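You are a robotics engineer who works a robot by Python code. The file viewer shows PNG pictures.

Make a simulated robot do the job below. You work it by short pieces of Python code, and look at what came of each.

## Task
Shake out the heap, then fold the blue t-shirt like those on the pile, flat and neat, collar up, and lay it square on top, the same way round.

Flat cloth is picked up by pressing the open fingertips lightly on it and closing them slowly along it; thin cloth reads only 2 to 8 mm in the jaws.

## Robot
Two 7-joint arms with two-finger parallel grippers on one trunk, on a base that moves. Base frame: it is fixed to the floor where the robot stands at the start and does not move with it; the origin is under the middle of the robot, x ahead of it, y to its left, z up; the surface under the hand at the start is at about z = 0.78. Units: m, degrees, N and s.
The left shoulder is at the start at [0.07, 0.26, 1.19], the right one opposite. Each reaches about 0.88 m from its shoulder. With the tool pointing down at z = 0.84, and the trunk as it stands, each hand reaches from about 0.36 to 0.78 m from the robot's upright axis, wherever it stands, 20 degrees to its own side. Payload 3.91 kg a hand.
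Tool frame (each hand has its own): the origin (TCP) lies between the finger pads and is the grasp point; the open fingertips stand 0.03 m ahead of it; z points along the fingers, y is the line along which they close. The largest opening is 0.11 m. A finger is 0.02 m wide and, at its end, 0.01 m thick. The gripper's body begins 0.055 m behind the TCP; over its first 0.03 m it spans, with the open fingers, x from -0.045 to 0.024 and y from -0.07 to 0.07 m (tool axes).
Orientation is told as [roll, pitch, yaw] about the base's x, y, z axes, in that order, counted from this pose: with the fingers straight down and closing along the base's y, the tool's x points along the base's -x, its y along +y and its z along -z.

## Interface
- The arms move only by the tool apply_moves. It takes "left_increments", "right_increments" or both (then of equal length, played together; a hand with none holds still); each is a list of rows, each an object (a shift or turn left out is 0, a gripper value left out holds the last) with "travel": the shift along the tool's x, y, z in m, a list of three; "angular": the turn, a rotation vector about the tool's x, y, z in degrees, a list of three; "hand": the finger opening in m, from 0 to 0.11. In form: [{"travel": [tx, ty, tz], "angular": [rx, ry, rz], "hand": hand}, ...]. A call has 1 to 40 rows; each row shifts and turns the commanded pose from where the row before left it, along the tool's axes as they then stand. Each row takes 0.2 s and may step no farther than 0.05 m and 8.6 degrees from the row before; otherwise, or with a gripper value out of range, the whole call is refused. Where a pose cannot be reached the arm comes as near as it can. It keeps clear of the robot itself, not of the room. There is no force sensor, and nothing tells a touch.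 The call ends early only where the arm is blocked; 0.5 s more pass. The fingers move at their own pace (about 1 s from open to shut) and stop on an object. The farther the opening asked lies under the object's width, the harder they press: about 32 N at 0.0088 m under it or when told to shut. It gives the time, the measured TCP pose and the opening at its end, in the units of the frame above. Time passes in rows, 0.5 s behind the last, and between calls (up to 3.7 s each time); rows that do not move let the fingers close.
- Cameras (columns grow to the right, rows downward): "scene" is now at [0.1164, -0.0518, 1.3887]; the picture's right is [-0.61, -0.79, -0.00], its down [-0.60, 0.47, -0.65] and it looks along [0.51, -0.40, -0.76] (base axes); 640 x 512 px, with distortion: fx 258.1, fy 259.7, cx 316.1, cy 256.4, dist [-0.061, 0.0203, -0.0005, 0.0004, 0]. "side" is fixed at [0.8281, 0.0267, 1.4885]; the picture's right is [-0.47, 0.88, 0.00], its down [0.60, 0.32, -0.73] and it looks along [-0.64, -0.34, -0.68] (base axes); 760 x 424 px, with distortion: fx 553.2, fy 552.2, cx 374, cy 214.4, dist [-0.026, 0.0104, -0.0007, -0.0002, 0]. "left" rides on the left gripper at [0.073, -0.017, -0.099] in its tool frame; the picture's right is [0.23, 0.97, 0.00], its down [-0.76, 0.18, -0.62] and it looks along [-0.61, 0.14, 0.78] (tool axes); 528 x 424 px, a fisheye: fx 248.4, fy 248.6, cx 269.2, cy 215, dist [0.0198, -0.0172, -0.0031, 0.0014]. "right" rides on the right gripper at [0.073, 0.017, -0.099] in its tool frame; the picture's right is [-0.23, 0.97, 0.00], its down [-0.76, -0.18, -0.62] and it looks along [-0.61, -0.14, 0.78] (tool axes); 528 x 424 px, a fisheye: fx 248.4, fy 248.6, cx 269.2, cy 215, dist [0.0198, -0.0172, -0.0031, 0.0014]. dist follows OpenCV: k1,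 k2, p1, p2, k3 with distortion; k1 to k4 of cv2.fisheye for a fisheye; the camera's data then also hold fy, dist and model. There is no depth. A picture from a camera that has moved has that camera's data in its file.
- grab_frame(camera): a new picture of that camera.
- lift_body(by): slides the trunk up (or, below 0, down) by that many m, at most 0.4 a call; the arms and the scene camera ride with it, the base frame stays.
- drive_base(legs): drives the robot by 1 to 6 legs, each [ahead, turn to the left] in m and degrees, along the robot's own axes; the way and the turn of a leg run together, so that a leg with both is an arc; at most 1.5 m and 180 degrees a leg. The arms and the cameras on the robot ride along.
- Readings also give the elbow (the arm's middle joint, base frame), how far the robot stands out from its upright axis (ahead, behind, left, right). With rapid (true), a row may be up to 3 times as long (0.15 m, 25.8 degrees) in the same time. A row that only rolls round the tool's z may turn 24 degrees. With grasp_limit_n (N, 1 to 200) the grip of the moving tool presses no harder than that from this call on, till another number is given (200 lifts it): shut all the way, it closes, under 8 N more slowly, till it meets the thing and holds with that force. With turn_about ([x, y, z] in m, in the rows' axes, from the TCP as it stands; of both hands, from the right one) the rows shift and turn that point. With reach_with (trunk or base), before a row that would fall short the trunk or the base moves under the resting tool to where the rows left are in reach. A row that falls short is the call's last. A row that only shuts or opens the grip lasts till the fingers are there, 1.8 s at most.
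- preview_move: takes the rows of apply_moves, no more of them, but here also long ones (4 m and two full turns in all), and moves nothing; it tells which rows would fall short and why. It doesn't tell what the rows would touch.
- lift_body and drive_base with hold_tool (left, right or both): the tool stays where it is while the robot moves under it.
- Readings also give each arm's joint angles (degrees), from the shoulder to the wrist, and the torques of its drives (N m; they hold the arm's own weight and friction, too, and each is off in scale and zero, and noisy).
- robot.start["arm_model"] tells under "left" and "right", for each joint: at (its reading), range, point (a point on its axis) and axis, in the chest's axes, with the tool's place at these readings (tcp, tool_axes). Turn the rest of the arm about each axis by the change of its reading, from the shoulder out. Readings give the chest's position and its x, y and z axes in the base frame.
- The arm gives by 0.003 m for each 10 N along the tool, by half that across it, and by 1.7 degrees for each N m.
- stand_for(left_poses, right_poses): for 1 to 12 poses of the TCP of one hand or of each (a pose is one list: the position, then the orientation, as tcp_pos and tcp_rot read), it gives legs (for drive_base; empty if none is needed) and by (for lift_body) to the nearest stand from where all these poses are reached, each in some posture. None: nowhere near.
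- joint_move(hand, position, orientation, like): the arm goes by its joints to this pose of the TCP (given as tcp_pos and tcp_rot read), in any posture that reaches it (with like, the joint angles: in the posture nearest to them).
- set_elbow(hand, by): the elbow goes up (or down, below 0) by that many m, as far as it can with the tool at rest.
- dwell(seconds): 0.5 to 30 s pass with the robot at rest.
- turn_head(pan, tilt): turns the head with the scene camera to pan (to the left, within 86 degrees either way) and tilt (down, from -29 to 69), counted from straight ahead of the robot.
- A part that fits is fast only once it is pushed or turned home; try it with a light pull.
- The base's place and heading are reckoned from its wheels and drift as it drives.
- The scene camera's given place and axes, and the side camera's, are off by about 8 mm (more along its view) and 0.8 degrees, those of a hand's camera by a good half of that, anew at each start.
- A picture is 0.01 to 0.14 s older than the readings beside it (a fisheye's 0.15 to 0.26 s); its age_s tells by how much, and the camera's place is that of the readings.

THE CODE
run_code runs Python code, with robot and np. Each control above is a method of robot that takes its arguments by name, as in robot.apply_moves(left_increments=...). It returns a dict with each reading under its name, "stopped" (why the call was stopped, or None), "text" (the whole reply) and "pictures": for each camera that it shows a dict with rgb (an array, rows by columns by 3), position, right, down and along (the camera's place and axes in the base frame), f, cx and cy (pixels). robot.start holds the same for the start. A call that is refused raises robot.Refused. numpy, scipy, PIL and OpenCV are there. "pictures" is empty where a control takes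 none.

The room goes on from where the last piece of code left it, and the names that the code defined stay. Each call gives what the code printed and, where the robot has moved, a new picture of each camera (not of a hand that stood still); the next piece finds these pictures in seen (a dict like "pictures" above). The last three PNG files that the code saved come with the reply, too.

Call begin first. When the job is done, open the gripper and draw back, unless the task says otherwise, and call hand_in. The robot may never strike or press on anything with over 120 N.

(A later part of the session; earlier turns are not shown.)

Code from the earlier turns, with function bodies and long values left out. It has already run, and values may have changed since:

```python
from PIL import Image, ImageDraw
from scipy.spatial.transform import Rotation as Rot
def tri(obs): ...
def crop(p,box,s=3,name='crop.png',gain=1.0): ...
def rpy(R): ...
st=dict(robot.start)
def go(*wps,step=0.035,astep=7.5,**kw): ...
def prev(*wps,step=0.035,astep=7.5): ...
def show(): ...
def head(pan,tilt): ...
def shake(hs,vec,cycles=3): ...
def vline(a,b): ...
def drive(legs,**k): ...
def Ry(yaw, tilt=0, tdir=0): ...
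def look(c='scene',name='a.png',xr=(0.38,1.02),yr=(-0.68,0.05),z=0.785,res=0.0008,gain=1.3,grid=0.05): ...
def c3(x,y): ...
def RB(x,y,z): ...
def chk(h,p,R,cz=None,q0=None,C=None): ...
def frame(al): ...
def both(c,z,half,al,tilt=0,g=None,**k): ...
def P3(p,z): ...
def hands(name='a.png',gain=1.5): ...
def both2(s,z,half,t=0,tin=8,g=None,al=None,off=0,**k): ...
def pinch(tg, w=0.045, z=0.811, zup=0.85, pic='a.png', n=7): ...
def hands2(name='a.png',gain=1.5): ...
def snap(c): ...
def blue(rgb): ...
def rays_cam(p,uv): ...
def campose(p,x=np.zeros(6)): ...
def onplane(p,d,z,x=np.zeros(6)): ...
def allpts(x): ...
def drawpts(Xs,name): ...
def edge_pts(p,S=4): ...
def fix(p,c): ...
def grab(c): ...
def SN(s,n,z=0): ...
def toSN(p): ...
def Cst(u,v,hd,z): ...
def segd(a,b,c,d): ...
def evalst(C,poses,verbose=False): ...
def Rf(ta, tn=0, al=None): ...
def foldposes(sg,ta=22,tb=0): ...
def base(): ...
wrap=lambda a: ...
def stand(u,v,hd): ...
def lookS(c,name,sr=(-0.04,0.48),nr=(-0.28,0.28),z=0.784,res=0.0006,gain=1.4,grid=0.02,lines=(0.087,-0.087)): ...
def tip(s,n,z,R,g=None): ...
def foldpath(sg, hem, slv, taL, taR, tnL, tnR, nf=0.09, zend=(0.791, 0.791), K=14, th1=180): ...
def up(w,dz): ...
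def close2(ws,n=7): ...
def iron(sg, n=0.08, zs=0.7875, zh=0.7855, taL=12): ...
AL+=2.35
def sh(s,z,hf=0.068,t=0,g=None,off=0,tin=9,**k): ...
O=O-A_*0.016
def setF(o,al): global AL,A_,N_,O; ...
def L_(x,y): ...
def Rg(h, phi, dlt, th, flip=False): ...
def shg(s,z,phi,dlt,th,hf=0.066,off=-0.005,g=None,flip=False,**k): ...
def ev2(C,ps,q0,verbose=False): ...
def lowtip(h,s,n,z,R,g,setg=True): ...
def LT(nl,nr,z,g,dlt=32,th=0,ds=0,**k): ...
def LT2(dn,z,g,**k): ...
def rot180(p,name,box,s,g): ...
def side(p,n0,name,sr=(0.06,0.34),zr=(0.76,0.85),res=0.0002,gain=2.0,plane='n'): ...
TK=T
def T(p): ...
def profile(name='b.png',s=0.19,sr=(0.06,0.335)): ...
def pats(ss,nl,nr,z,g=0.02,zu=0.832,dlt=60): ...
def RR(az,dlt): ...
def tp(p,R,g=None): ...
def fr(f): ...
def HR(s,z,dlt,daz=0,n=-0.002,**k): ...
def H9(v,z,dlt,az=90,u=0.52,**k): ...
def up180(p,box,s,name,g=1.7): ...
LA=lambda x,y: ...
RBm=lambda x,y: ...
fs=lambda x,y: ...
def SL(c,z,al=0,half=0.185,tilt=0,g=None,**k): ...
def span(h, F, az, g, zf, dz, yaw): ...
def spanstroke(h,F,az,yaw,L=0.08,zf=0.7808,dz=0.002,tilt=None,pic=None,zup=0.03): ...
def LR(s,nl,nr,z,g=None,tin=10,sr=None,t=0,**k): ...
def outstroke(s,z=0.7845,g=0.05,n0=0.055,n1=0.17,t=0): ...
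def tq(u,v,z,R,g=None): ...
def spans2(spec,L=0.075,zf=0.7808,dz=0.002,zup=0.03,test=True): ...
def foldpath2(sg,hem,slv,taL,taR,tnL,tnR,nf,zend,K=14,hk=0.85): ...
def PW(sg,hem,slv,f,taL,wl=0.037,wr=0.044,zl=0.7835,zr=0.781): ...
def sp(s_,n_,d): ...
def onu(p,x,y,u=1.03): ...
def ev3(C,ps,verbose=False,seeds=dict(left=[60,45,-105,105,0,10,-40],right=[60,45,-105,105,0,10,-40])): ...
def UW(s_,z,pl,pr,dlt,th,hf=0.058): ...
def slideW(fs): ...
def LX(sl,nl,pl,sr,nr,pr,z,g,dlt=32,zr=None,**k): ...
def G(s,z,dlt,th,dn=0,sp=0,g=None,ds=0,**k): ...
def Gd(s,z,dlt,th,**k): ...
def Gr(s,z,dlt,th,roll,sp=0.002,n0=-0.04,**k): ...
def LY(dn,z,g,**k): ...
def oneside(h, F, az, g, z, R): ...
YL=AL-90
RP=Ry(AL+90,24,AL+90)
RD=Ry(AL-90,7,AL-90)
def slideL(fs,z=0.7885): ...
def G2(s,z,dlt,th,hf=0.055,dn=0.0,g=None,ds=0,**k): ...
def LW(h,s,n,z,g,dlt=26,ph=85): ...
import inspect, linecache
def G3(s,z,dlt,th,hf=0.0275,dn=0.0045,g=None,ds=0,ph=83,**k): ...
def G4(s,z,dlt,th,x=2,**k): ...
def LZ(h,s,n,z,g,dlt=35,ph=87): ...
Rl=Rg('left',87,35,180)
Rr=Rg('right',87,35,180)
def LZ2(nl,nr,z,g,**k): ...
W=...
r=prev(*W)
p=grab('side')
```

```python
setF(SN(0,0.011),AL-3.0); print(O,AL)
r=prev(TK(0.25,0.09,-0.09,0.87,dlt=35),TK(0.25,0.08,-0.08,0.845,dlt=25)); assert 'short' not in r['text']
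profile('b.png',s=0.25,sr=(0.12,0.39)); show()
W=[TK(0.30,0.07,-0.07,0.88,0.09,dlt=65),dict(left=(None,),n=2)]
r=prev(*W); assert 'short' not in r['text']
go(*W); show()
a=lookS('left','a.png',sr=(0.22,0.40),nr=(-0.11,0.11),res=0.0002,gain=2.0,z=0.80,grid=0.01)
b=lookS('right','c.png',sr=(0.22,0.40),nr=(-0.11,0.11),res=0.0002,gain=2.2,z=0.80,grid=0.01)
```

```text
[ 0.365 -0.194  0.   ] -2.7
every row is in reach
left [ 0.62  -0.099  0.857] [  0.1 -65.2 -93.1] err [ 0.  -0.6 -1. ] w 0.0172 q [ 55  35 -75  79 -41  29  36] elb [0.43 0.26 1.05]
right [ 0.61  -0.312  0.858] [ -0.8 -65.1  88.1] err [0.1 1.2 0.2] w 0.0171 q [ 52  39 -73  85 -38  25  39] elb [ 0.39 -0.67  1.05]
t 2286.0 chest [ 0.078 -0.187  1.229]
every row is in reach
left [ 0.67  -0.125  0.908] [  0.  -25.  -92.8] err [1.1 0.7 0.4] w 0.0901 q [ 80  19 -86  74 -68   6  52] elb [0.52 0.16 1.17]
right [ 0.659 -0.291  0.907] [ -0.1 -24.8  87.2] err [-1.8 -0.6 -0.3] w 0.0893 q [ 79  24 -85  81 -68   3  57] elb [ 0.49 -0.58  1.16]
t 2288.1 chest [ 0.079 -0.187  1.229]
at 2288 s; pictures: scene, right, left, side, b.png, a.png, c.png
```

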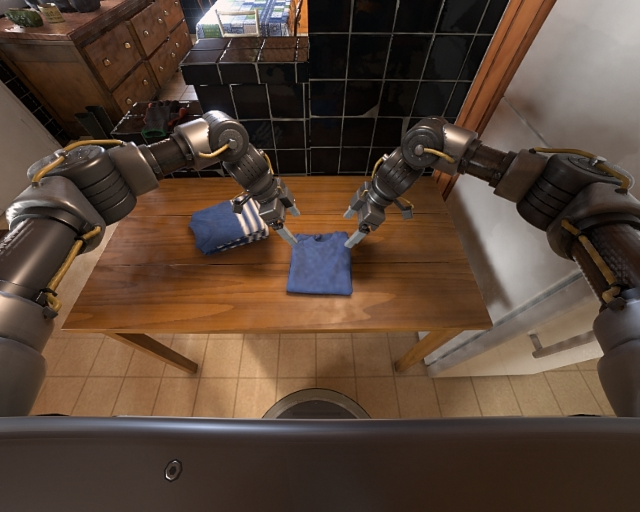

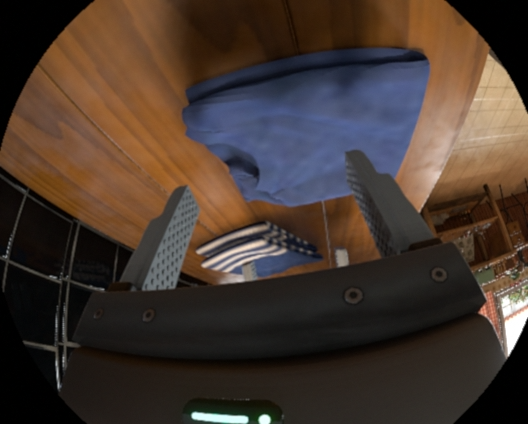

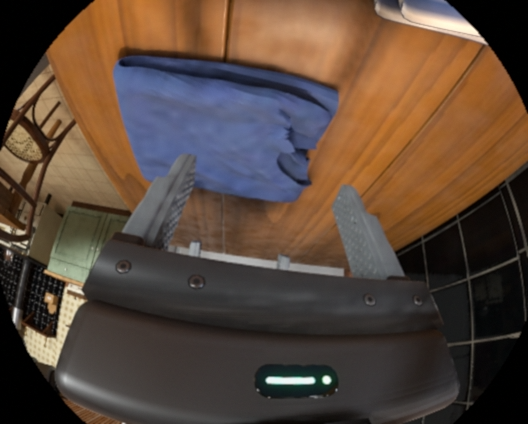

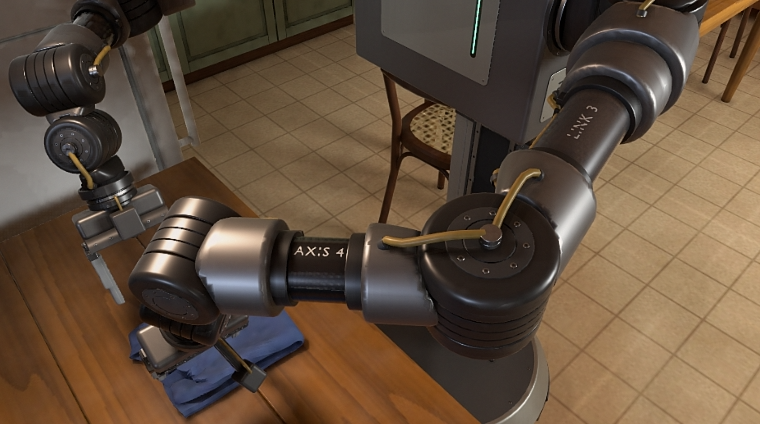

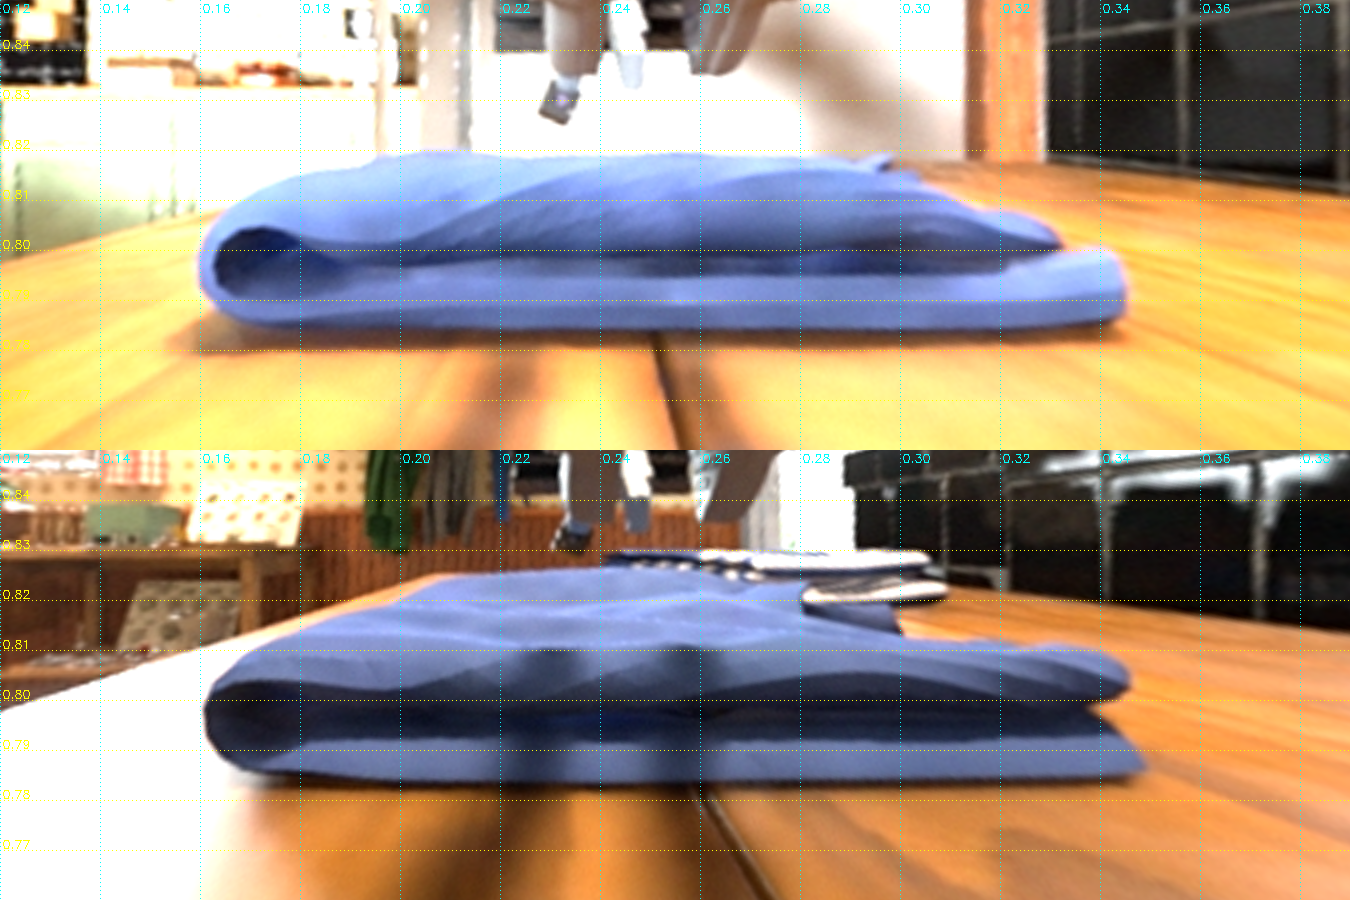

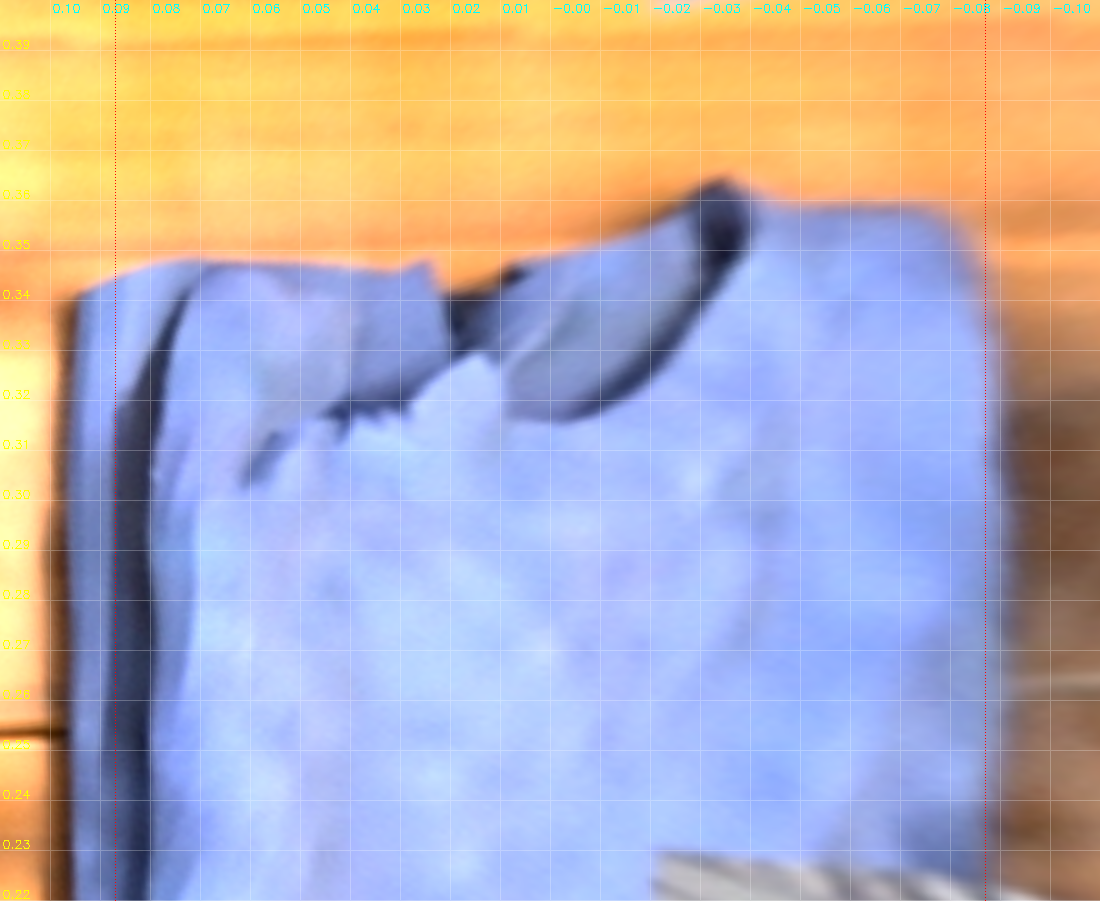

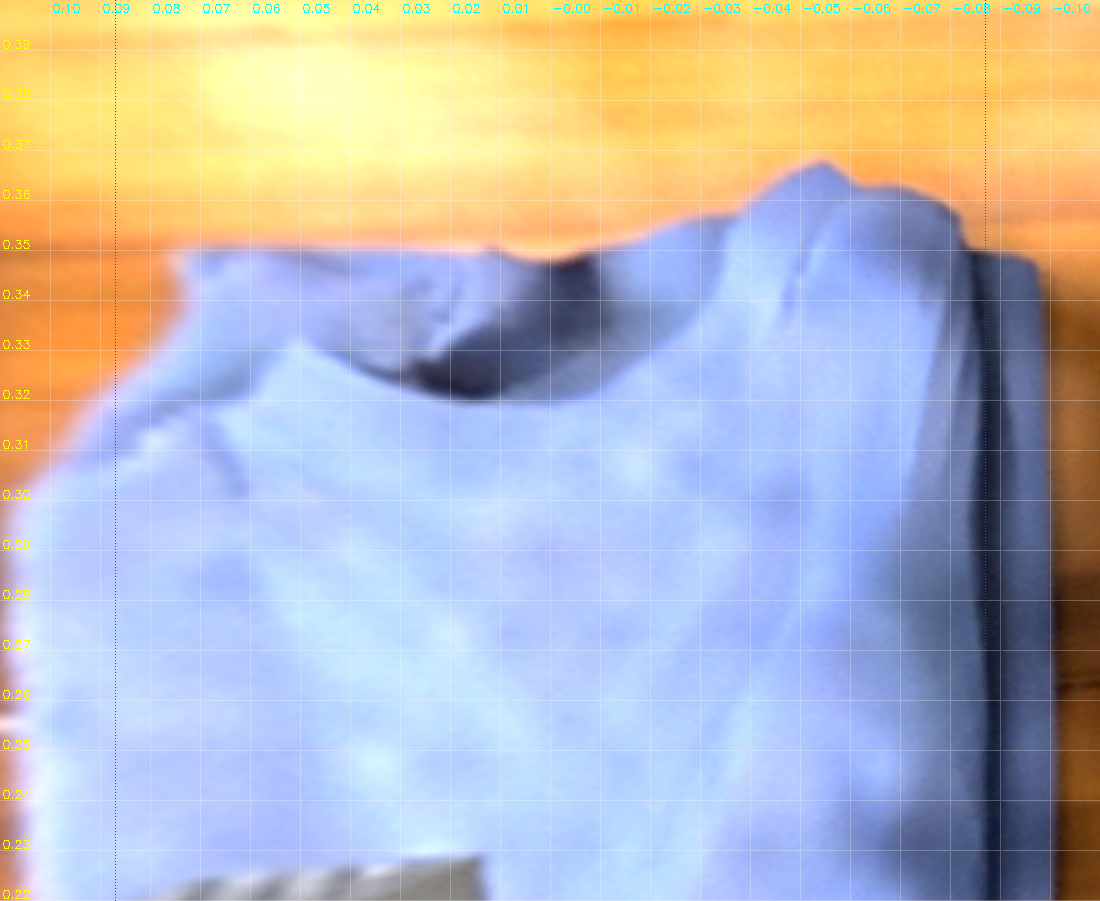

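```python
W=[dict(left=tip(0.315,0.02,0.835,Rg('left',90,70,90),0.11),right=tip(0.28,-0.16,0.90,Rg('right',90,60,90))),dict(left=(None,),n=2)]
r=prev(*W); assert 'short' not in r['text']
go(*W); show()
a=grab('left'); crop(a,(150,40,420,250),4.5,'a.png',1.7)
W=[dict(left=tip(0.30,0.035,0.85,Rg('left',90,70,90),0.11)),dict(left=tip(0.30,0.035,0.85,Rot.from_euler('z',-70,degrees=True).as_matrix()@Rg('left',90,85,90),0.11)),dict(left=(None,),n=2)]
r=prev(*W)
if 'short' not in r['text']:
    go(*W); show()
    a2=grab('left'); crop(a2,(150,20,420,240),4.5,'b.png',1.7); print(toSN(a2['position']),a2['position'][2])
p=grab('side'); crop(p,(110,300,250,424),7.5,'c.png',1.8)
```

```text
every row is in reach
left [ 0.681 -0.176  0.862] [ -0.1 -20.2 -92.9] err [ 0.5  2.3 -1. ] w 0.11 q [ 78   7 -91  59 -67   4  49] elb [0.52 0.08 1.15]
right [ 0.635 -0.384  0.929] [ -0.1 -30.1  87.3] err [-0.9 -2.4  3.5] w 0.0893 q [ 77  39 -81  91 -67   8  53] elb [ 0.45 -0.67  1.17]
t 2289.6 chest [ 0.078 -0.188  1.23 ]
every row is in reach
left [ 0.67  -0.172  0.88 ] [   0.1   -5.1 -162.9] err [ 0.9  0.1 -0.2] w 0.11 q [  90   -7 -116   53  -70   21  -10] elb [ 0.52 -0.    1.22]
right [ 0.636 -0.384  0.929] [ -0.  -30.   87.2] err [-0.8 -1.8  3.5] w 0.0893 q [ 77  39 -81  91 -67   8  53] elb [ 0.45 -0.67  1.17]
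t 2292.3 chest [ 0.079 -0.188  1.229]
[0.376 0.084] 0.973417303534338
at 2292 s; pictures: scene, right, left, side, a.png, b.png, c.png
```

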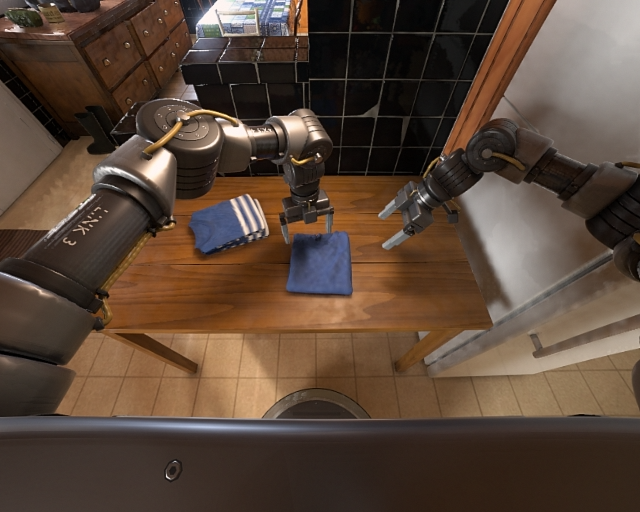

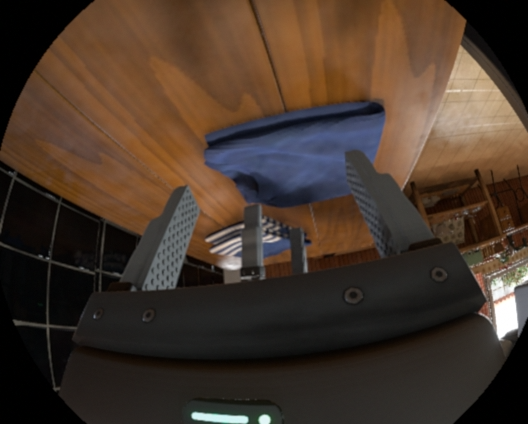

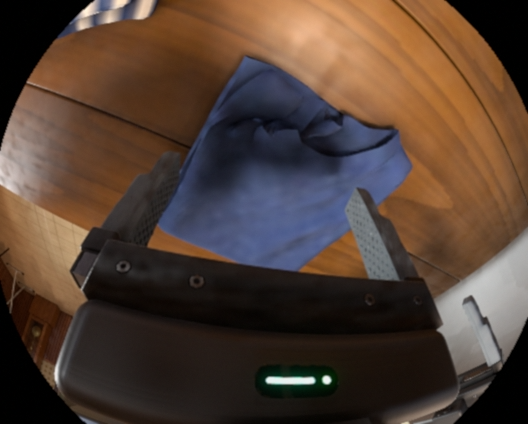

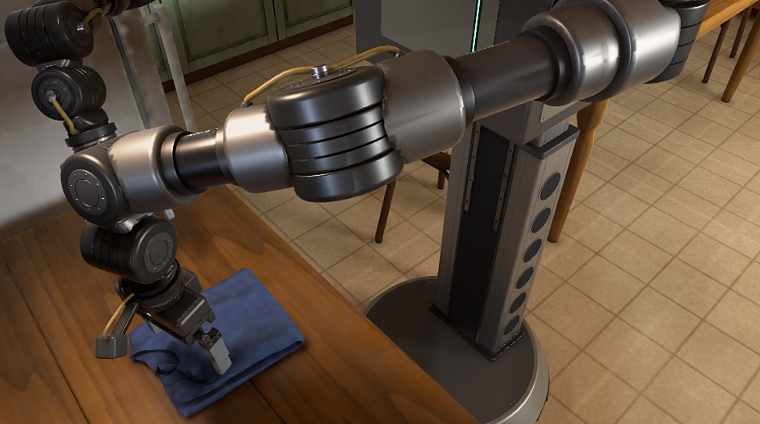

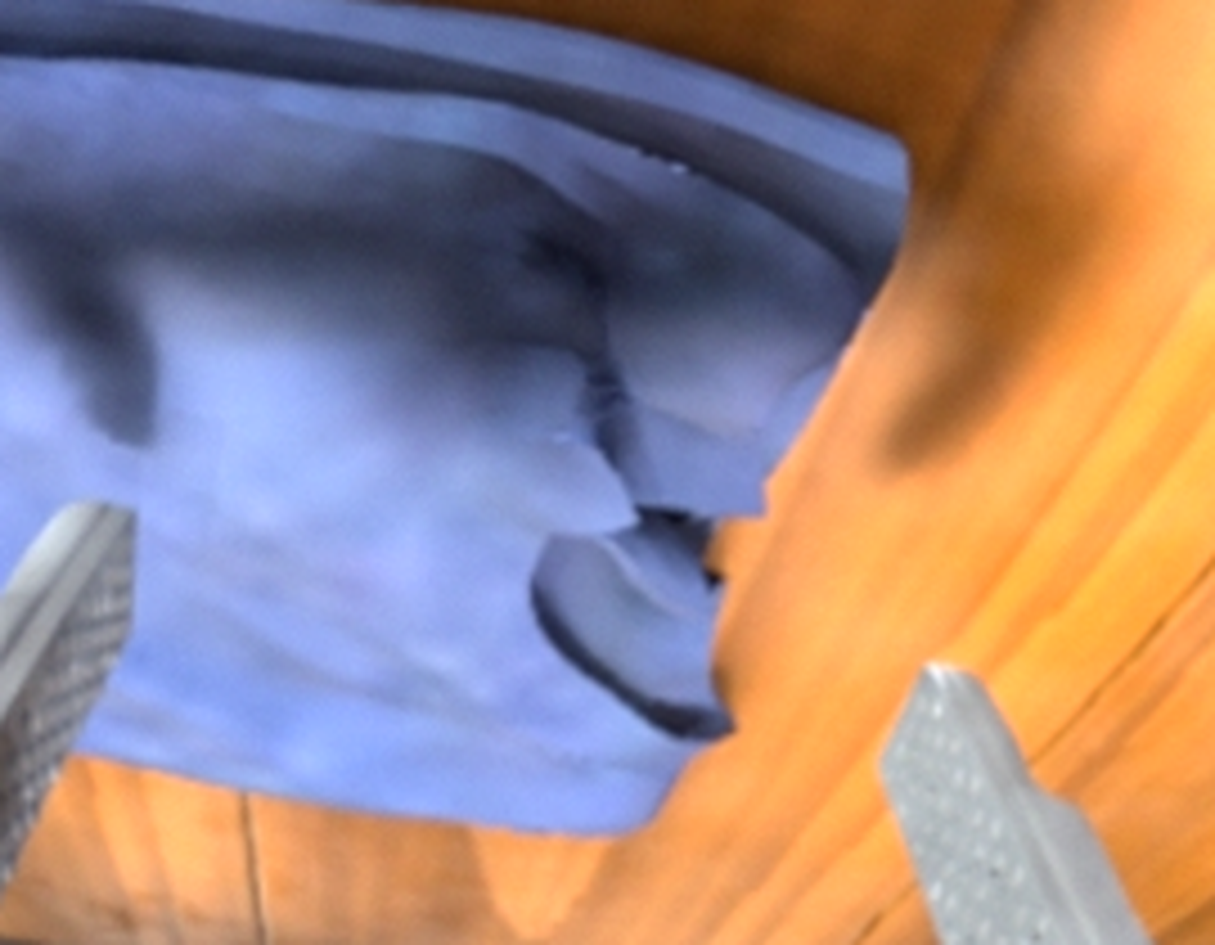

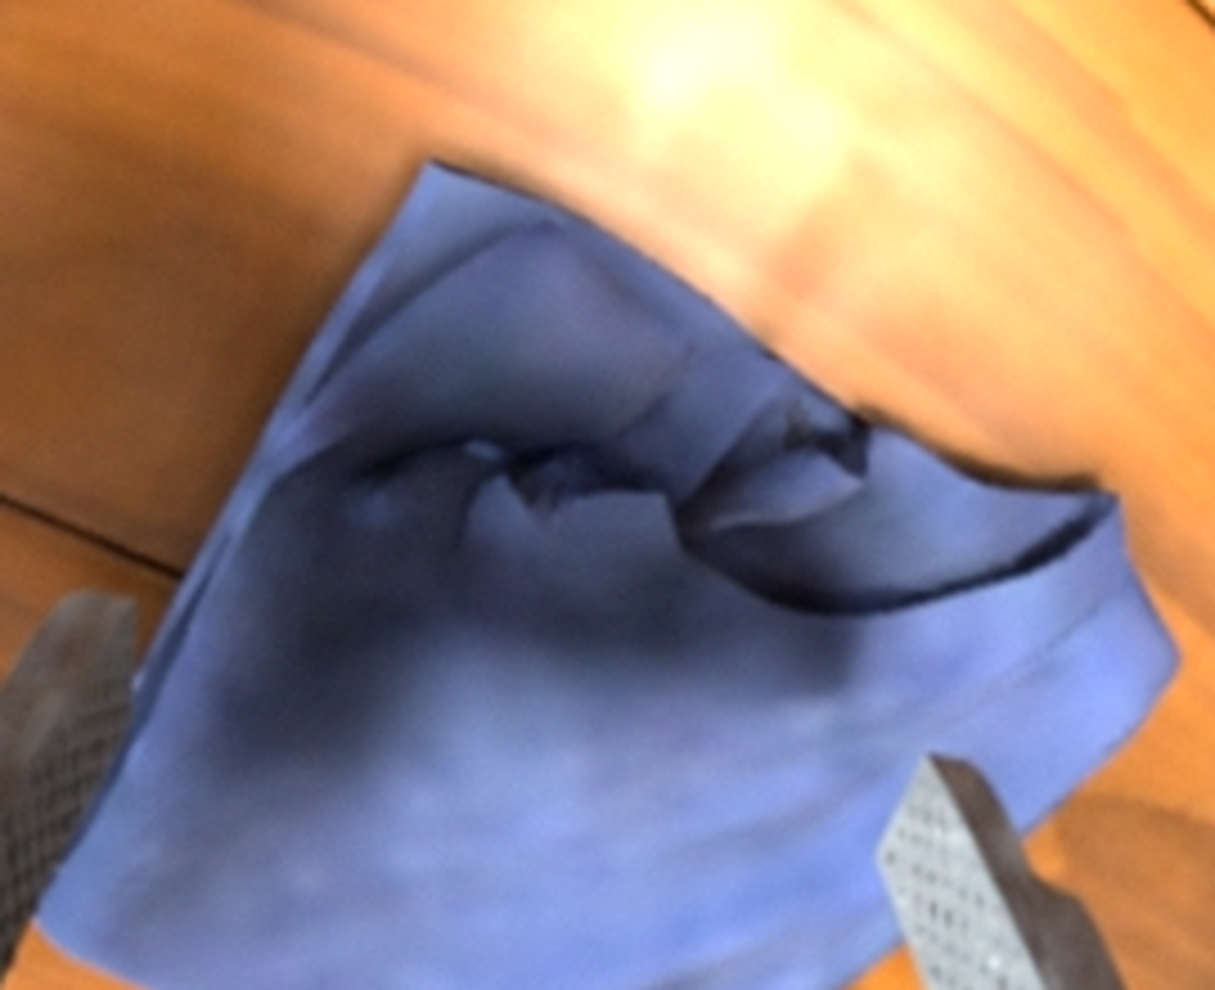

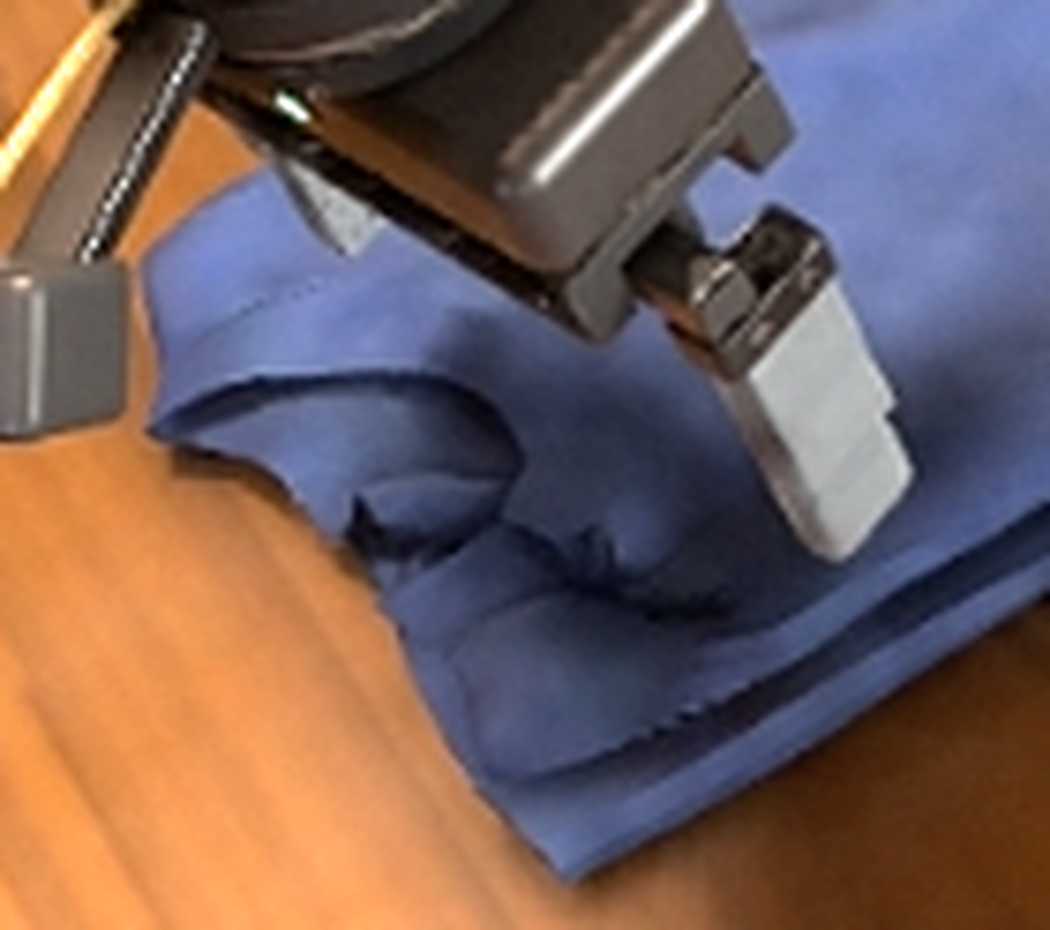

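```python
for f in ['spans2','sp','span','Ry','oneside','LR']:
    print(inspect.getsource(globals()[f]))
print(YL, rpy(RD), rpy(RP))
a2=grab('left')
# triangulate features with the earlier view a
for nm,pa,pb in [('peak',(150+765/4.5,40+515/4.5),(150+785/4.5,20+378/4.5)),('pleat tip',(150+637/4.5,40+522/4.5),(150+667/4.5,20+493/4.5)),('rpeak',(150+735/4.5,40+735/4.5),(150+1113/4.5,20+493/4.5)),('hemcorner',(150+907/4.5,40+150/4.5),(150+430/4.5,20+163/4.5))]:
    P=tri(a,pa,a2,pb) if 'p1' in inspect.signature(tri).parameters or True else None
    print(nm,P)
```

```text
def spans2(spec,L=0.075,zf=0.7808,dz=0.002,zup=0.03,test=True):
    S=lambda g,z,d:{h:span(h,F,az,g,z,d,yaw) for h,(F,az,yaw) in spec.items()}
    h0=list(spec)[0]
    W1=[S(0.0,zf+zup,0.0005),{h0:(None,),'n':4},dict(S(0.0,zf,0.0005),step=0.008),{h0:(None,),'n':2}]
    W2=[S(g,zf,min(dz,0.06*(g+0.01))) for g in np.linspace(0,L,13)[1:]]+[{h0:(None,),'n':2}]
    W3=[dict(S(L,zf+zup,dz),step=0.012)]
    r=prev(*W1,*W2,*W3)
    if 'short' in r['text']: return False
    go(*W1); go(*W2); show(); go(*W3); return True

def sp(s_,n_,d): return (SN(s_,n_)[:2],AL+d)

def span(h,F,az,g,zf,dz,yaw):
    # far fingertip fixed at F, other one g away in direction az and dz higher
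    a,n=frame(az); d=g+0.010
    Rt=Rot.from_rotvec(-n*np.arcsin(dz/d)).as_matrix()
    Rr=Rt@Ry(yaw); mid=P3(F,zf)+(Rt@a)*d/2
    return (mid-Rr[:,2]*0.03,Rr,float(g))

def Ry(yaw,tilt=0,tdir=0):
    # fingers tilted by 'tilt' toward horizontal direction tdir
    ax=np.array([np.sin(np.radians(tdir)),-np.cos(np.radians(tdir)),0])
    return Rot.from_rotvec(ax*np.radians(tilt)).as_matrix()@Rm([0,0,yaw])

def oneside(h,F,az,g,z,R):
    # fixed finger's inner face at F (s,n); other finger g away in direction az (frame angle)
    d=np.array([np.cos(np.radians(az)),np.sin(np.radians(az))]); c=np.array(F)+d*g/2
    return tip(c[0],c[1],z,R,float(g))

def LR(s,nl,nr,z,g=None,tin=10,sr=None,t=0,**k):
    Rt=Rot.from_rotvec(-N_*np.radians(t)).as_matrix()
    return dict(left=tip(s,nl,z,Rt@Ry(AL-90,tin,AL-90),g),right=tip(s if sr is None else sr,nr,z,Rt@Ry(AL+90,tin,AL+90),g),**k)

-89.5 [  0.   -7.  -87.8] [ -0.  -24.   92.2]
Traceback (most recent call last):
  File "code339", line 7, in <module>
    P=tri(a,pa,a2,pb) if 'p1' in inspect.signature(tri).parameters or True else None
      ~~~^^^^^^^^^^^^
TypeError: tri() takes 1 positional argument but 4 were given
at 2292 s; pictures: none, as the robot has not moved
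```

```python
for nm,pa,pb in [('peak',(150+765/4.5,40+515/4.5),(150+785/4.5,20+378/4.5)),('pleat tip',(150+637/4.5,40+522/4.5),(150+667/4.5,20+493/4.5)),('rpeak',(150+735/4.5,40+735/4.5),(150+1113/4.5,20+493/4.5)),('hemcorner',(150+907/4.5,40+150/4.5),(150+430/4.5,20+163/4.5))]:
    try: P=tri([(a,*pa),(a2,*pb)])
    except Exception as e: P=tri([(a,pa),(a2,pb)])
    P0=P[0] if isinstance(P,tuple) else P
    print(nm,toSN(P0),P0[2],P[1] if isinstance(P,tuple) else '')
```

```text
peak [0.35  0.022] 0.8011061661468984 [array([ 0.3, -0.2]), array([0.1, 0.4])]
pleat tip [0.327 0.03 ] 0.8173517465451502 [array([ 1.2, -0.9]), array([0.2, 1.4])]
rpeak [ 0.37  -0.044] 0.7958142246286083 [array([ 1.3, -0.9]), array([0.1, 1.8])]
hemcorner [0.348 0.086] 0.794497368437516 [array([ 1. , -0.6]), array([0.4, 0.9])]
at 2292 s; pictures: none, as the robot has not moved
```

```python
def stretch(h,s_,n_,d,g0,g1,zf,dz,yaw,zup=0.04,k=8):
    F,az=sp(s_,n_,d)
    S=lambda g,z:{h:span(h,F,az,g,z,dz,yaw)}
    W1=[S(g0,zf+zup),{h:(None,),'n':3},dict(S(g0,zf),step=0.007),{h:(None,),'n':2}]
    W2=[S(g,zf) for g in np.linspace(g0,g1,k+1)[1:]]+[{h:(None,),'n':2}]
    W3=[dict(S(g1,zf+zup),step=0.01)]
    r=prev(*W1,*W2,*W3)
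    if 'short' in r['text']: return False
    go(*W1); go(*W2); show(); go(*W3); return True
ok=stretch('left',0.296,0.002,44,0.046,0.074,0.7925,0.0005,AL+44-90,k=7); print(ok)
go(dict(left=tip(0.315,0.03,0.845,Rg('left',90,72,90),0.11)),dict(left=(None,),n=2))
a=lookS('left','a.png',sr=(0.22,0.40),nr=(-0.11,0.11),res=0.0002,gain=2.0,z=0.80,grid=0.01)
lookS('scene','c.png',sr=(0.12,0.40),nr=(-0.13,0.13),res=0.0003,z=0.797)
```

```text
every row is in reach
left [ 0.692 -0.179  0.823] [  0.2  -0.2 -49. ] err [-0.3 -1.   0.2] w 0.0738 q [  82  -13 -116   36  -69   14   95] elb [ 0.51 -0.04  1.16]
right [ 0.635 -0.384  0.93 ] [ -0.2 -30.   87.2] err [-0.9 -1.9  3.6] w 0.0893 q [ 78  39 -82  91 -67   9  53] elb [ 0.45 -0.67  1.17]
t 2299.8 chest [ 0.079 -0.188  1.227]
True
at 2303 s; pictures: scene, left, side, a.png, c.png
```

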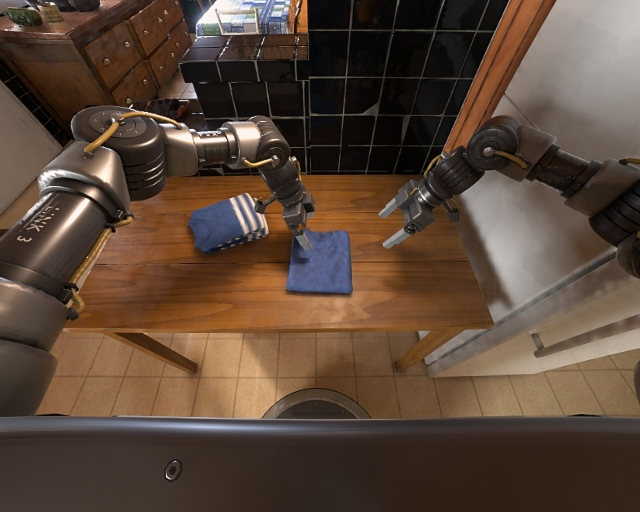

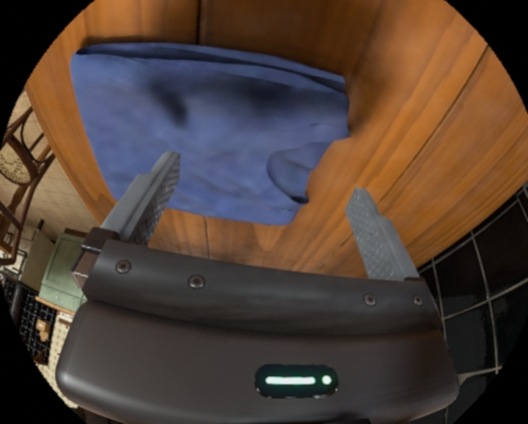

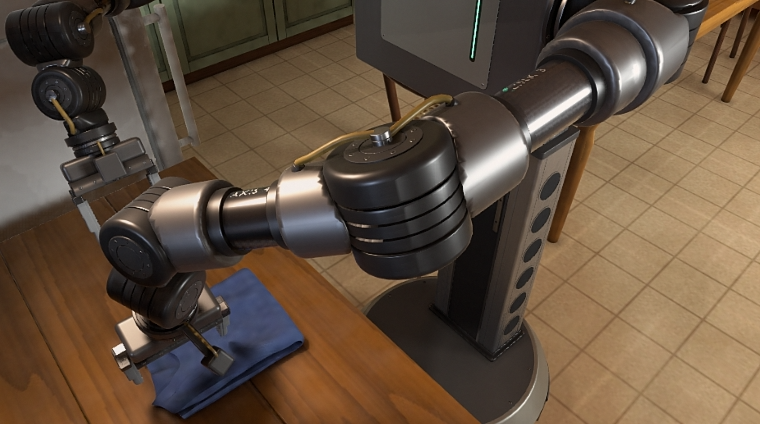

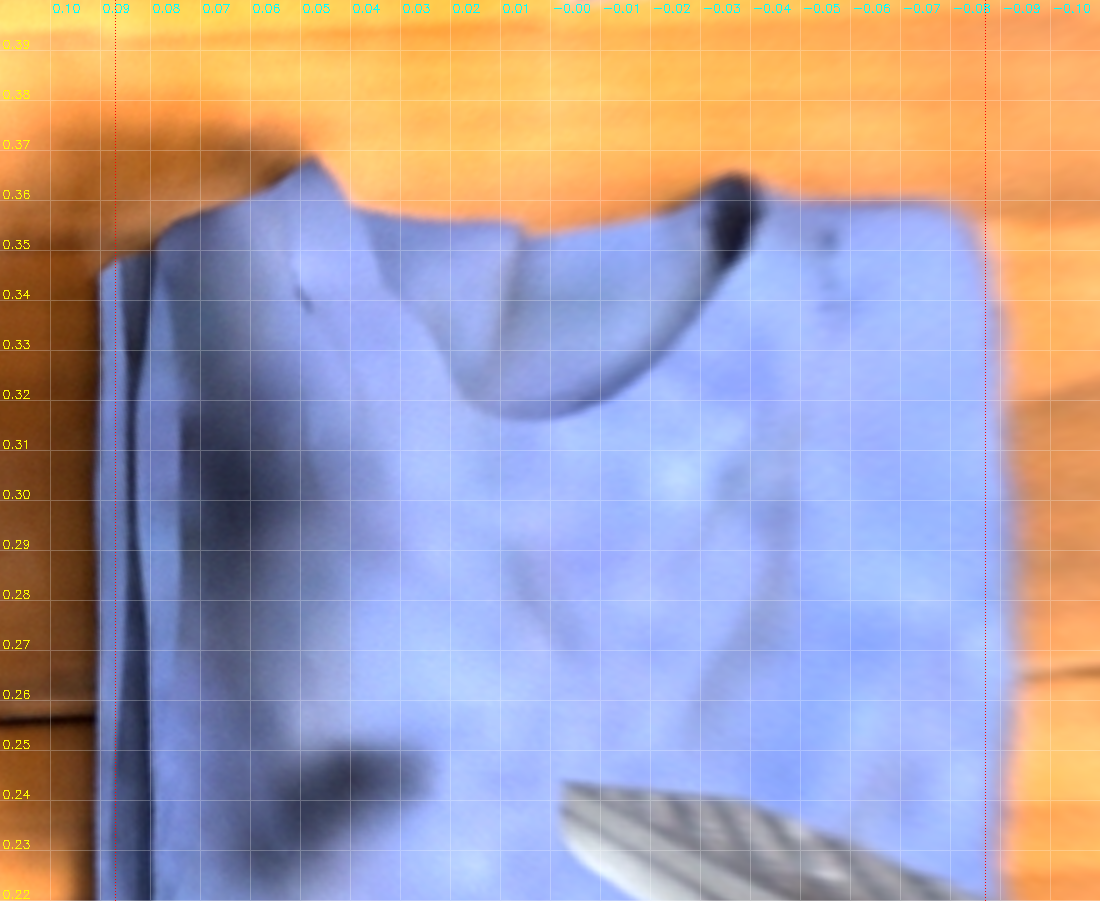

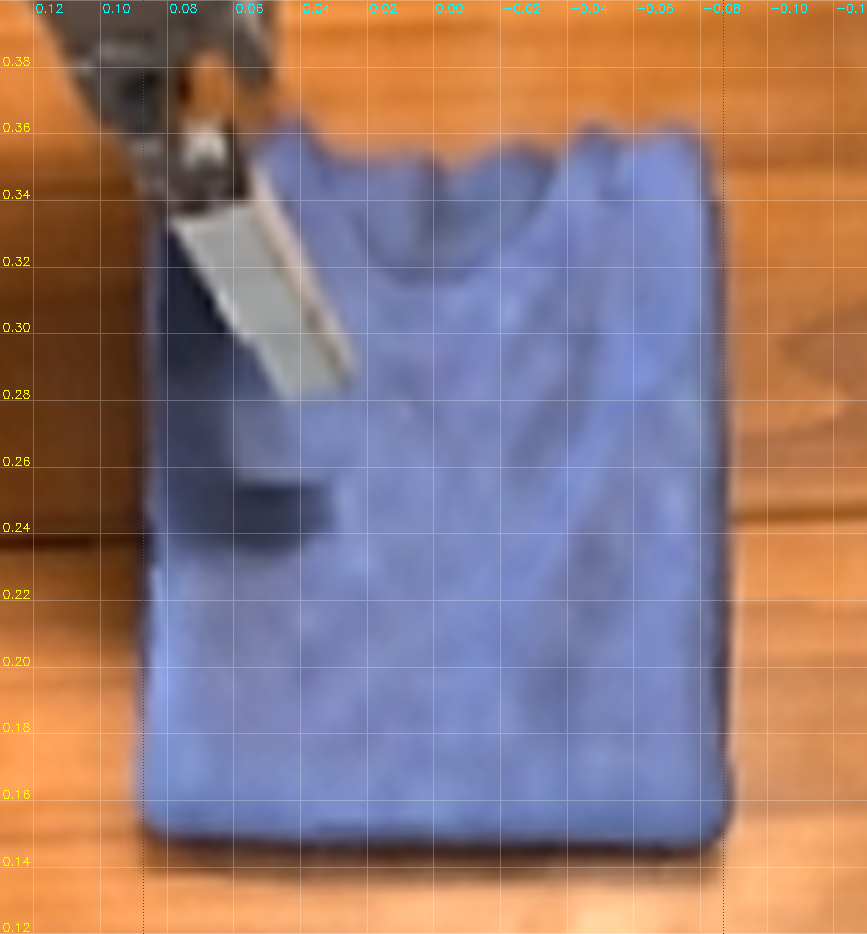

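```python
W=[TK(0.25,0.07,-0.07,0.87,0.02,dlt=58),TK(0.175,0.024,-0.018,0.85,0.0,dlt=55),dict(left=(None,),n=3)]
W2=[TK(0.174,0.021,-0.015,0.822),TK(0.174,0.021,-0.015,0.797,step=0.005),dict(left=(None,),n=2),TK(0.174,0.077,-0.071,0.797,step=0.007),dict(left=(None,),n=2),TK(0.174,0.079,-0.073,0.835,step=0.01)]
r=prev(*W,*W2); assert 'short' not in r['text']
go(*W); show(); go(*W2[:-1]); show(); go(W2[-1])
go(TK(0.25,0.08,-0.075,0.85,0.02,dlt=60))
pats([0.215,0.27,0.325,0.242,0.297],0.074,-0.069,0.796); show()
profile('b.png',s=0.25,sr=(0.12,0.39))
go(TK(0.25,0.13,-0.13,0.88,dlt=35))
lookS('scene','c.png',sr=(0.12,0.40),nr=(-0.13,0.13),res=0.0003,z=0.797)
p=grab('side'); crop(p,(110,240,330,424),5,'a.png',1.8)
```

```text
every row is in reach
left [ 0.545 -0.161  0.877] [  0.2 -34.9 -92.8] err [ 3.3 -0.2  2. ] w 0.0001 q [  80   27 -102  106  -42   -4   71] elb [0.49 0.21 1.15]
right [ 0.535 -0.24   0.878] [  0.  -34.8  87.2] err [-3.1 -2.2  3.1] w 0.0 q [ 66  30 -81 109 -59 -12  70] elb [ 0.46 -0.62  1.09]
t 2305.2 chest [ 0.079 -0.189  1.227]
left [ 0.543 -0.107  0.821] [  0.2 -34.9 -92.8] err [-0.6  1.2 -0.3] w 0.0001 q [  74   33 -105  103  -38   -2   60] elb [0.47 0.25 1.12]
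right [ 0.534 -0.292  0.821] [  0.  -34.8  87.2] err [-0.8 -1.5 -0.5] w 0.0 q [ 60  36 -83 105 -53 -10  58] elb [ 0.42 -0.65  1.07]
t 2308.9 chest [ 0.078 -0.188  1.227]
left [ 0.665 -0.113  0.857] [ -0.1 -30.3 -92.6] err [-1.   3.  -0.9] w 0.02 q [  83   22 -107   77  -45   15   57] elb [0.51 0.18 1.17]
right [ 0.658 -0.297  0.859] [  0.  -30.1  87.2] err [ 0.2 -2.1  1.3] w 0.0197 q [ 72  26 -83  78 -62   3  50] elb [ 0.48 -0.59  1.12]
t 2324.2 chest [ 0.078 -0.188  1.225]
STOPPED: stopped in row 2 (right hand): the arm was blocked; the commanded pose is now the measured one
['stopped in row 2 (right hand): the arm was blocked; the commanded pose is now the measured one']
left [ 0.621 -0.063  0.885] [  0.5 -58.1 -93.1] err [0. 0. 0.] w 0.02 q [ 72  41 -97  88 -28  28  50] elb [0.44 0.3  1.12]
right [ 0.608 -0.343  0.884] [ -0.2 -58.3  87.5] err [0. 0. 0.] w 0.0197 q [ 57  44 -73  91 -44  21  43] elb [ 0.39 -0.69  1.07]
t 2327.9 chest [ 0.077 -0.188  1.224]
Traceback (most recent call last):
  File "code343", line 8, in <module>
    go(TK(0.25,0.13,-0.13,0.88,dlt=35))
    ~~^^^^^^^^^^^^^^^^^^^^^^^^^^^^^^^^^
  File "code3", line 53, in go
    def go(*wps,step=0.035,astep=7.5,**kw): return run_paths(plan(wps,step,astep),**kw)
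                                                   ~~~~~~~~~^^^^^^^^^^^^^^^^^^^^^^^^^^^
  File "code14", line 19, in run_paths
    print(bad); sync(); show(); raise RuntimeError('move fell short')
                                ^^^^^^^^^^^^^^^^^^^^^^^^^^^^^^^^^^^^^
RuntimeError: move fell short
at 2328 s; pictures: scene, right, left, side, b.png
```

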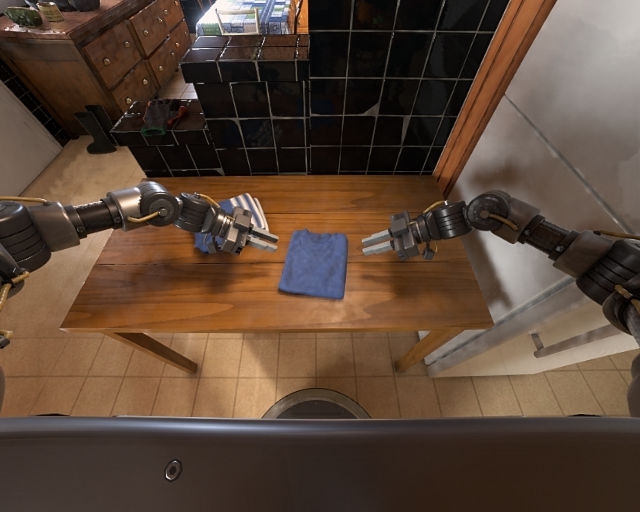

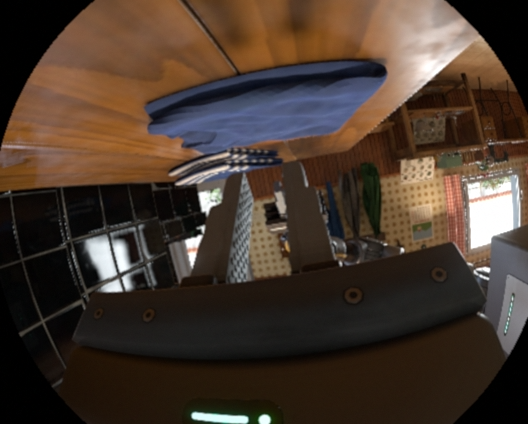

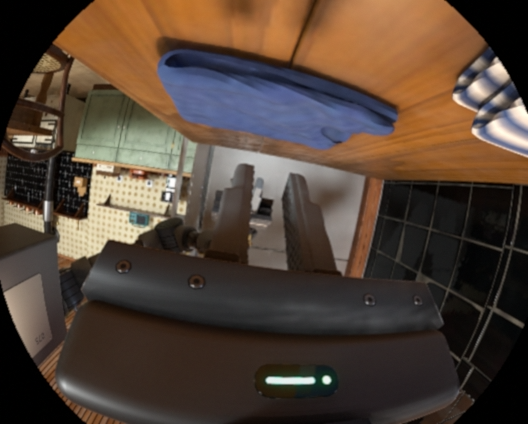

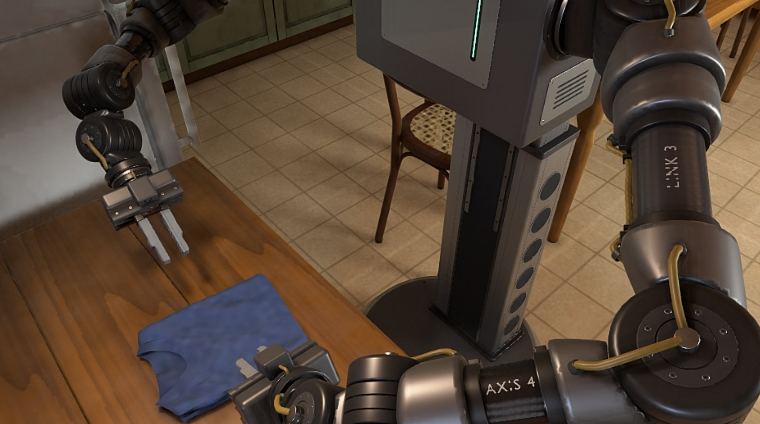

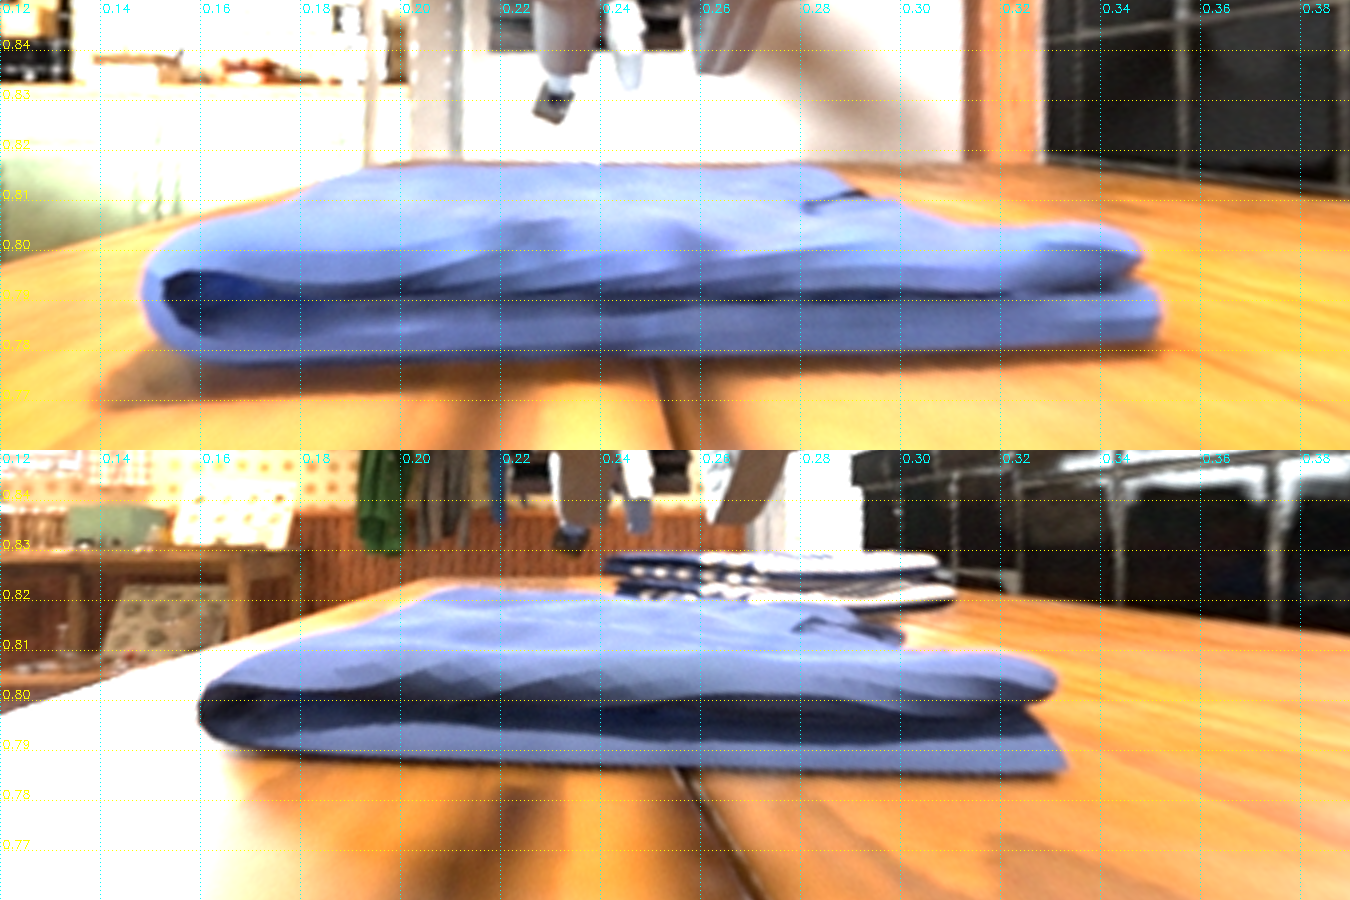

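```python
print({k:v for k,v in st.items() if 'torque' in k})
W=[TK(0.27,0.10,-0.075,0.895,dlt=48),dict(left=(None,),n=2)]
r=prev(*W); assert 'short' not in r['text']
go(*W,step=0.02); show()
lookS('scene','c.png',sr=(0.10,0.40),nr=(-0.13,0.15),res=0.0003,z=0.797)
head(-62,35)
p=grab('scene'); Image.fromarray(np.clip(p['rgb']*1.2,0,255).astype(np.uint8)).resize((1280,1024),Image.LANCZOS).save('a.png')
head(0,55)
```

```text
{'left_joint torques': [23.31, 1.7, 5.85, 1.24, 1.84, 0.71, 0.06], 'right_joint torques': [26.37, 5.64, 9.72, 1.64, 1.61, 0.88, -0.06]}
every row is in reach
left [ 0.641 -0.086  0.916] [ -0.2 -42.2 -92.6] err [ 0.9  0.6 -1.7] w 0.02 q [  83   34 -100   90  -42   19   57] elb [0.48 0.25 1.18]
right [ 0.63  -0.304  0.918] [  0.1 -42.1  87.1] err [ 0.3 -2.   0.9] w 0.0197 q [ 70  35 -76  92 -58   8  55] elb [ 0.45 -0.65  1.12]
t 2329.0 chest [ 0.079 -0.188  1.224]
at 2332 s; pictures: scene, right, left, side, c.png, a.png
```

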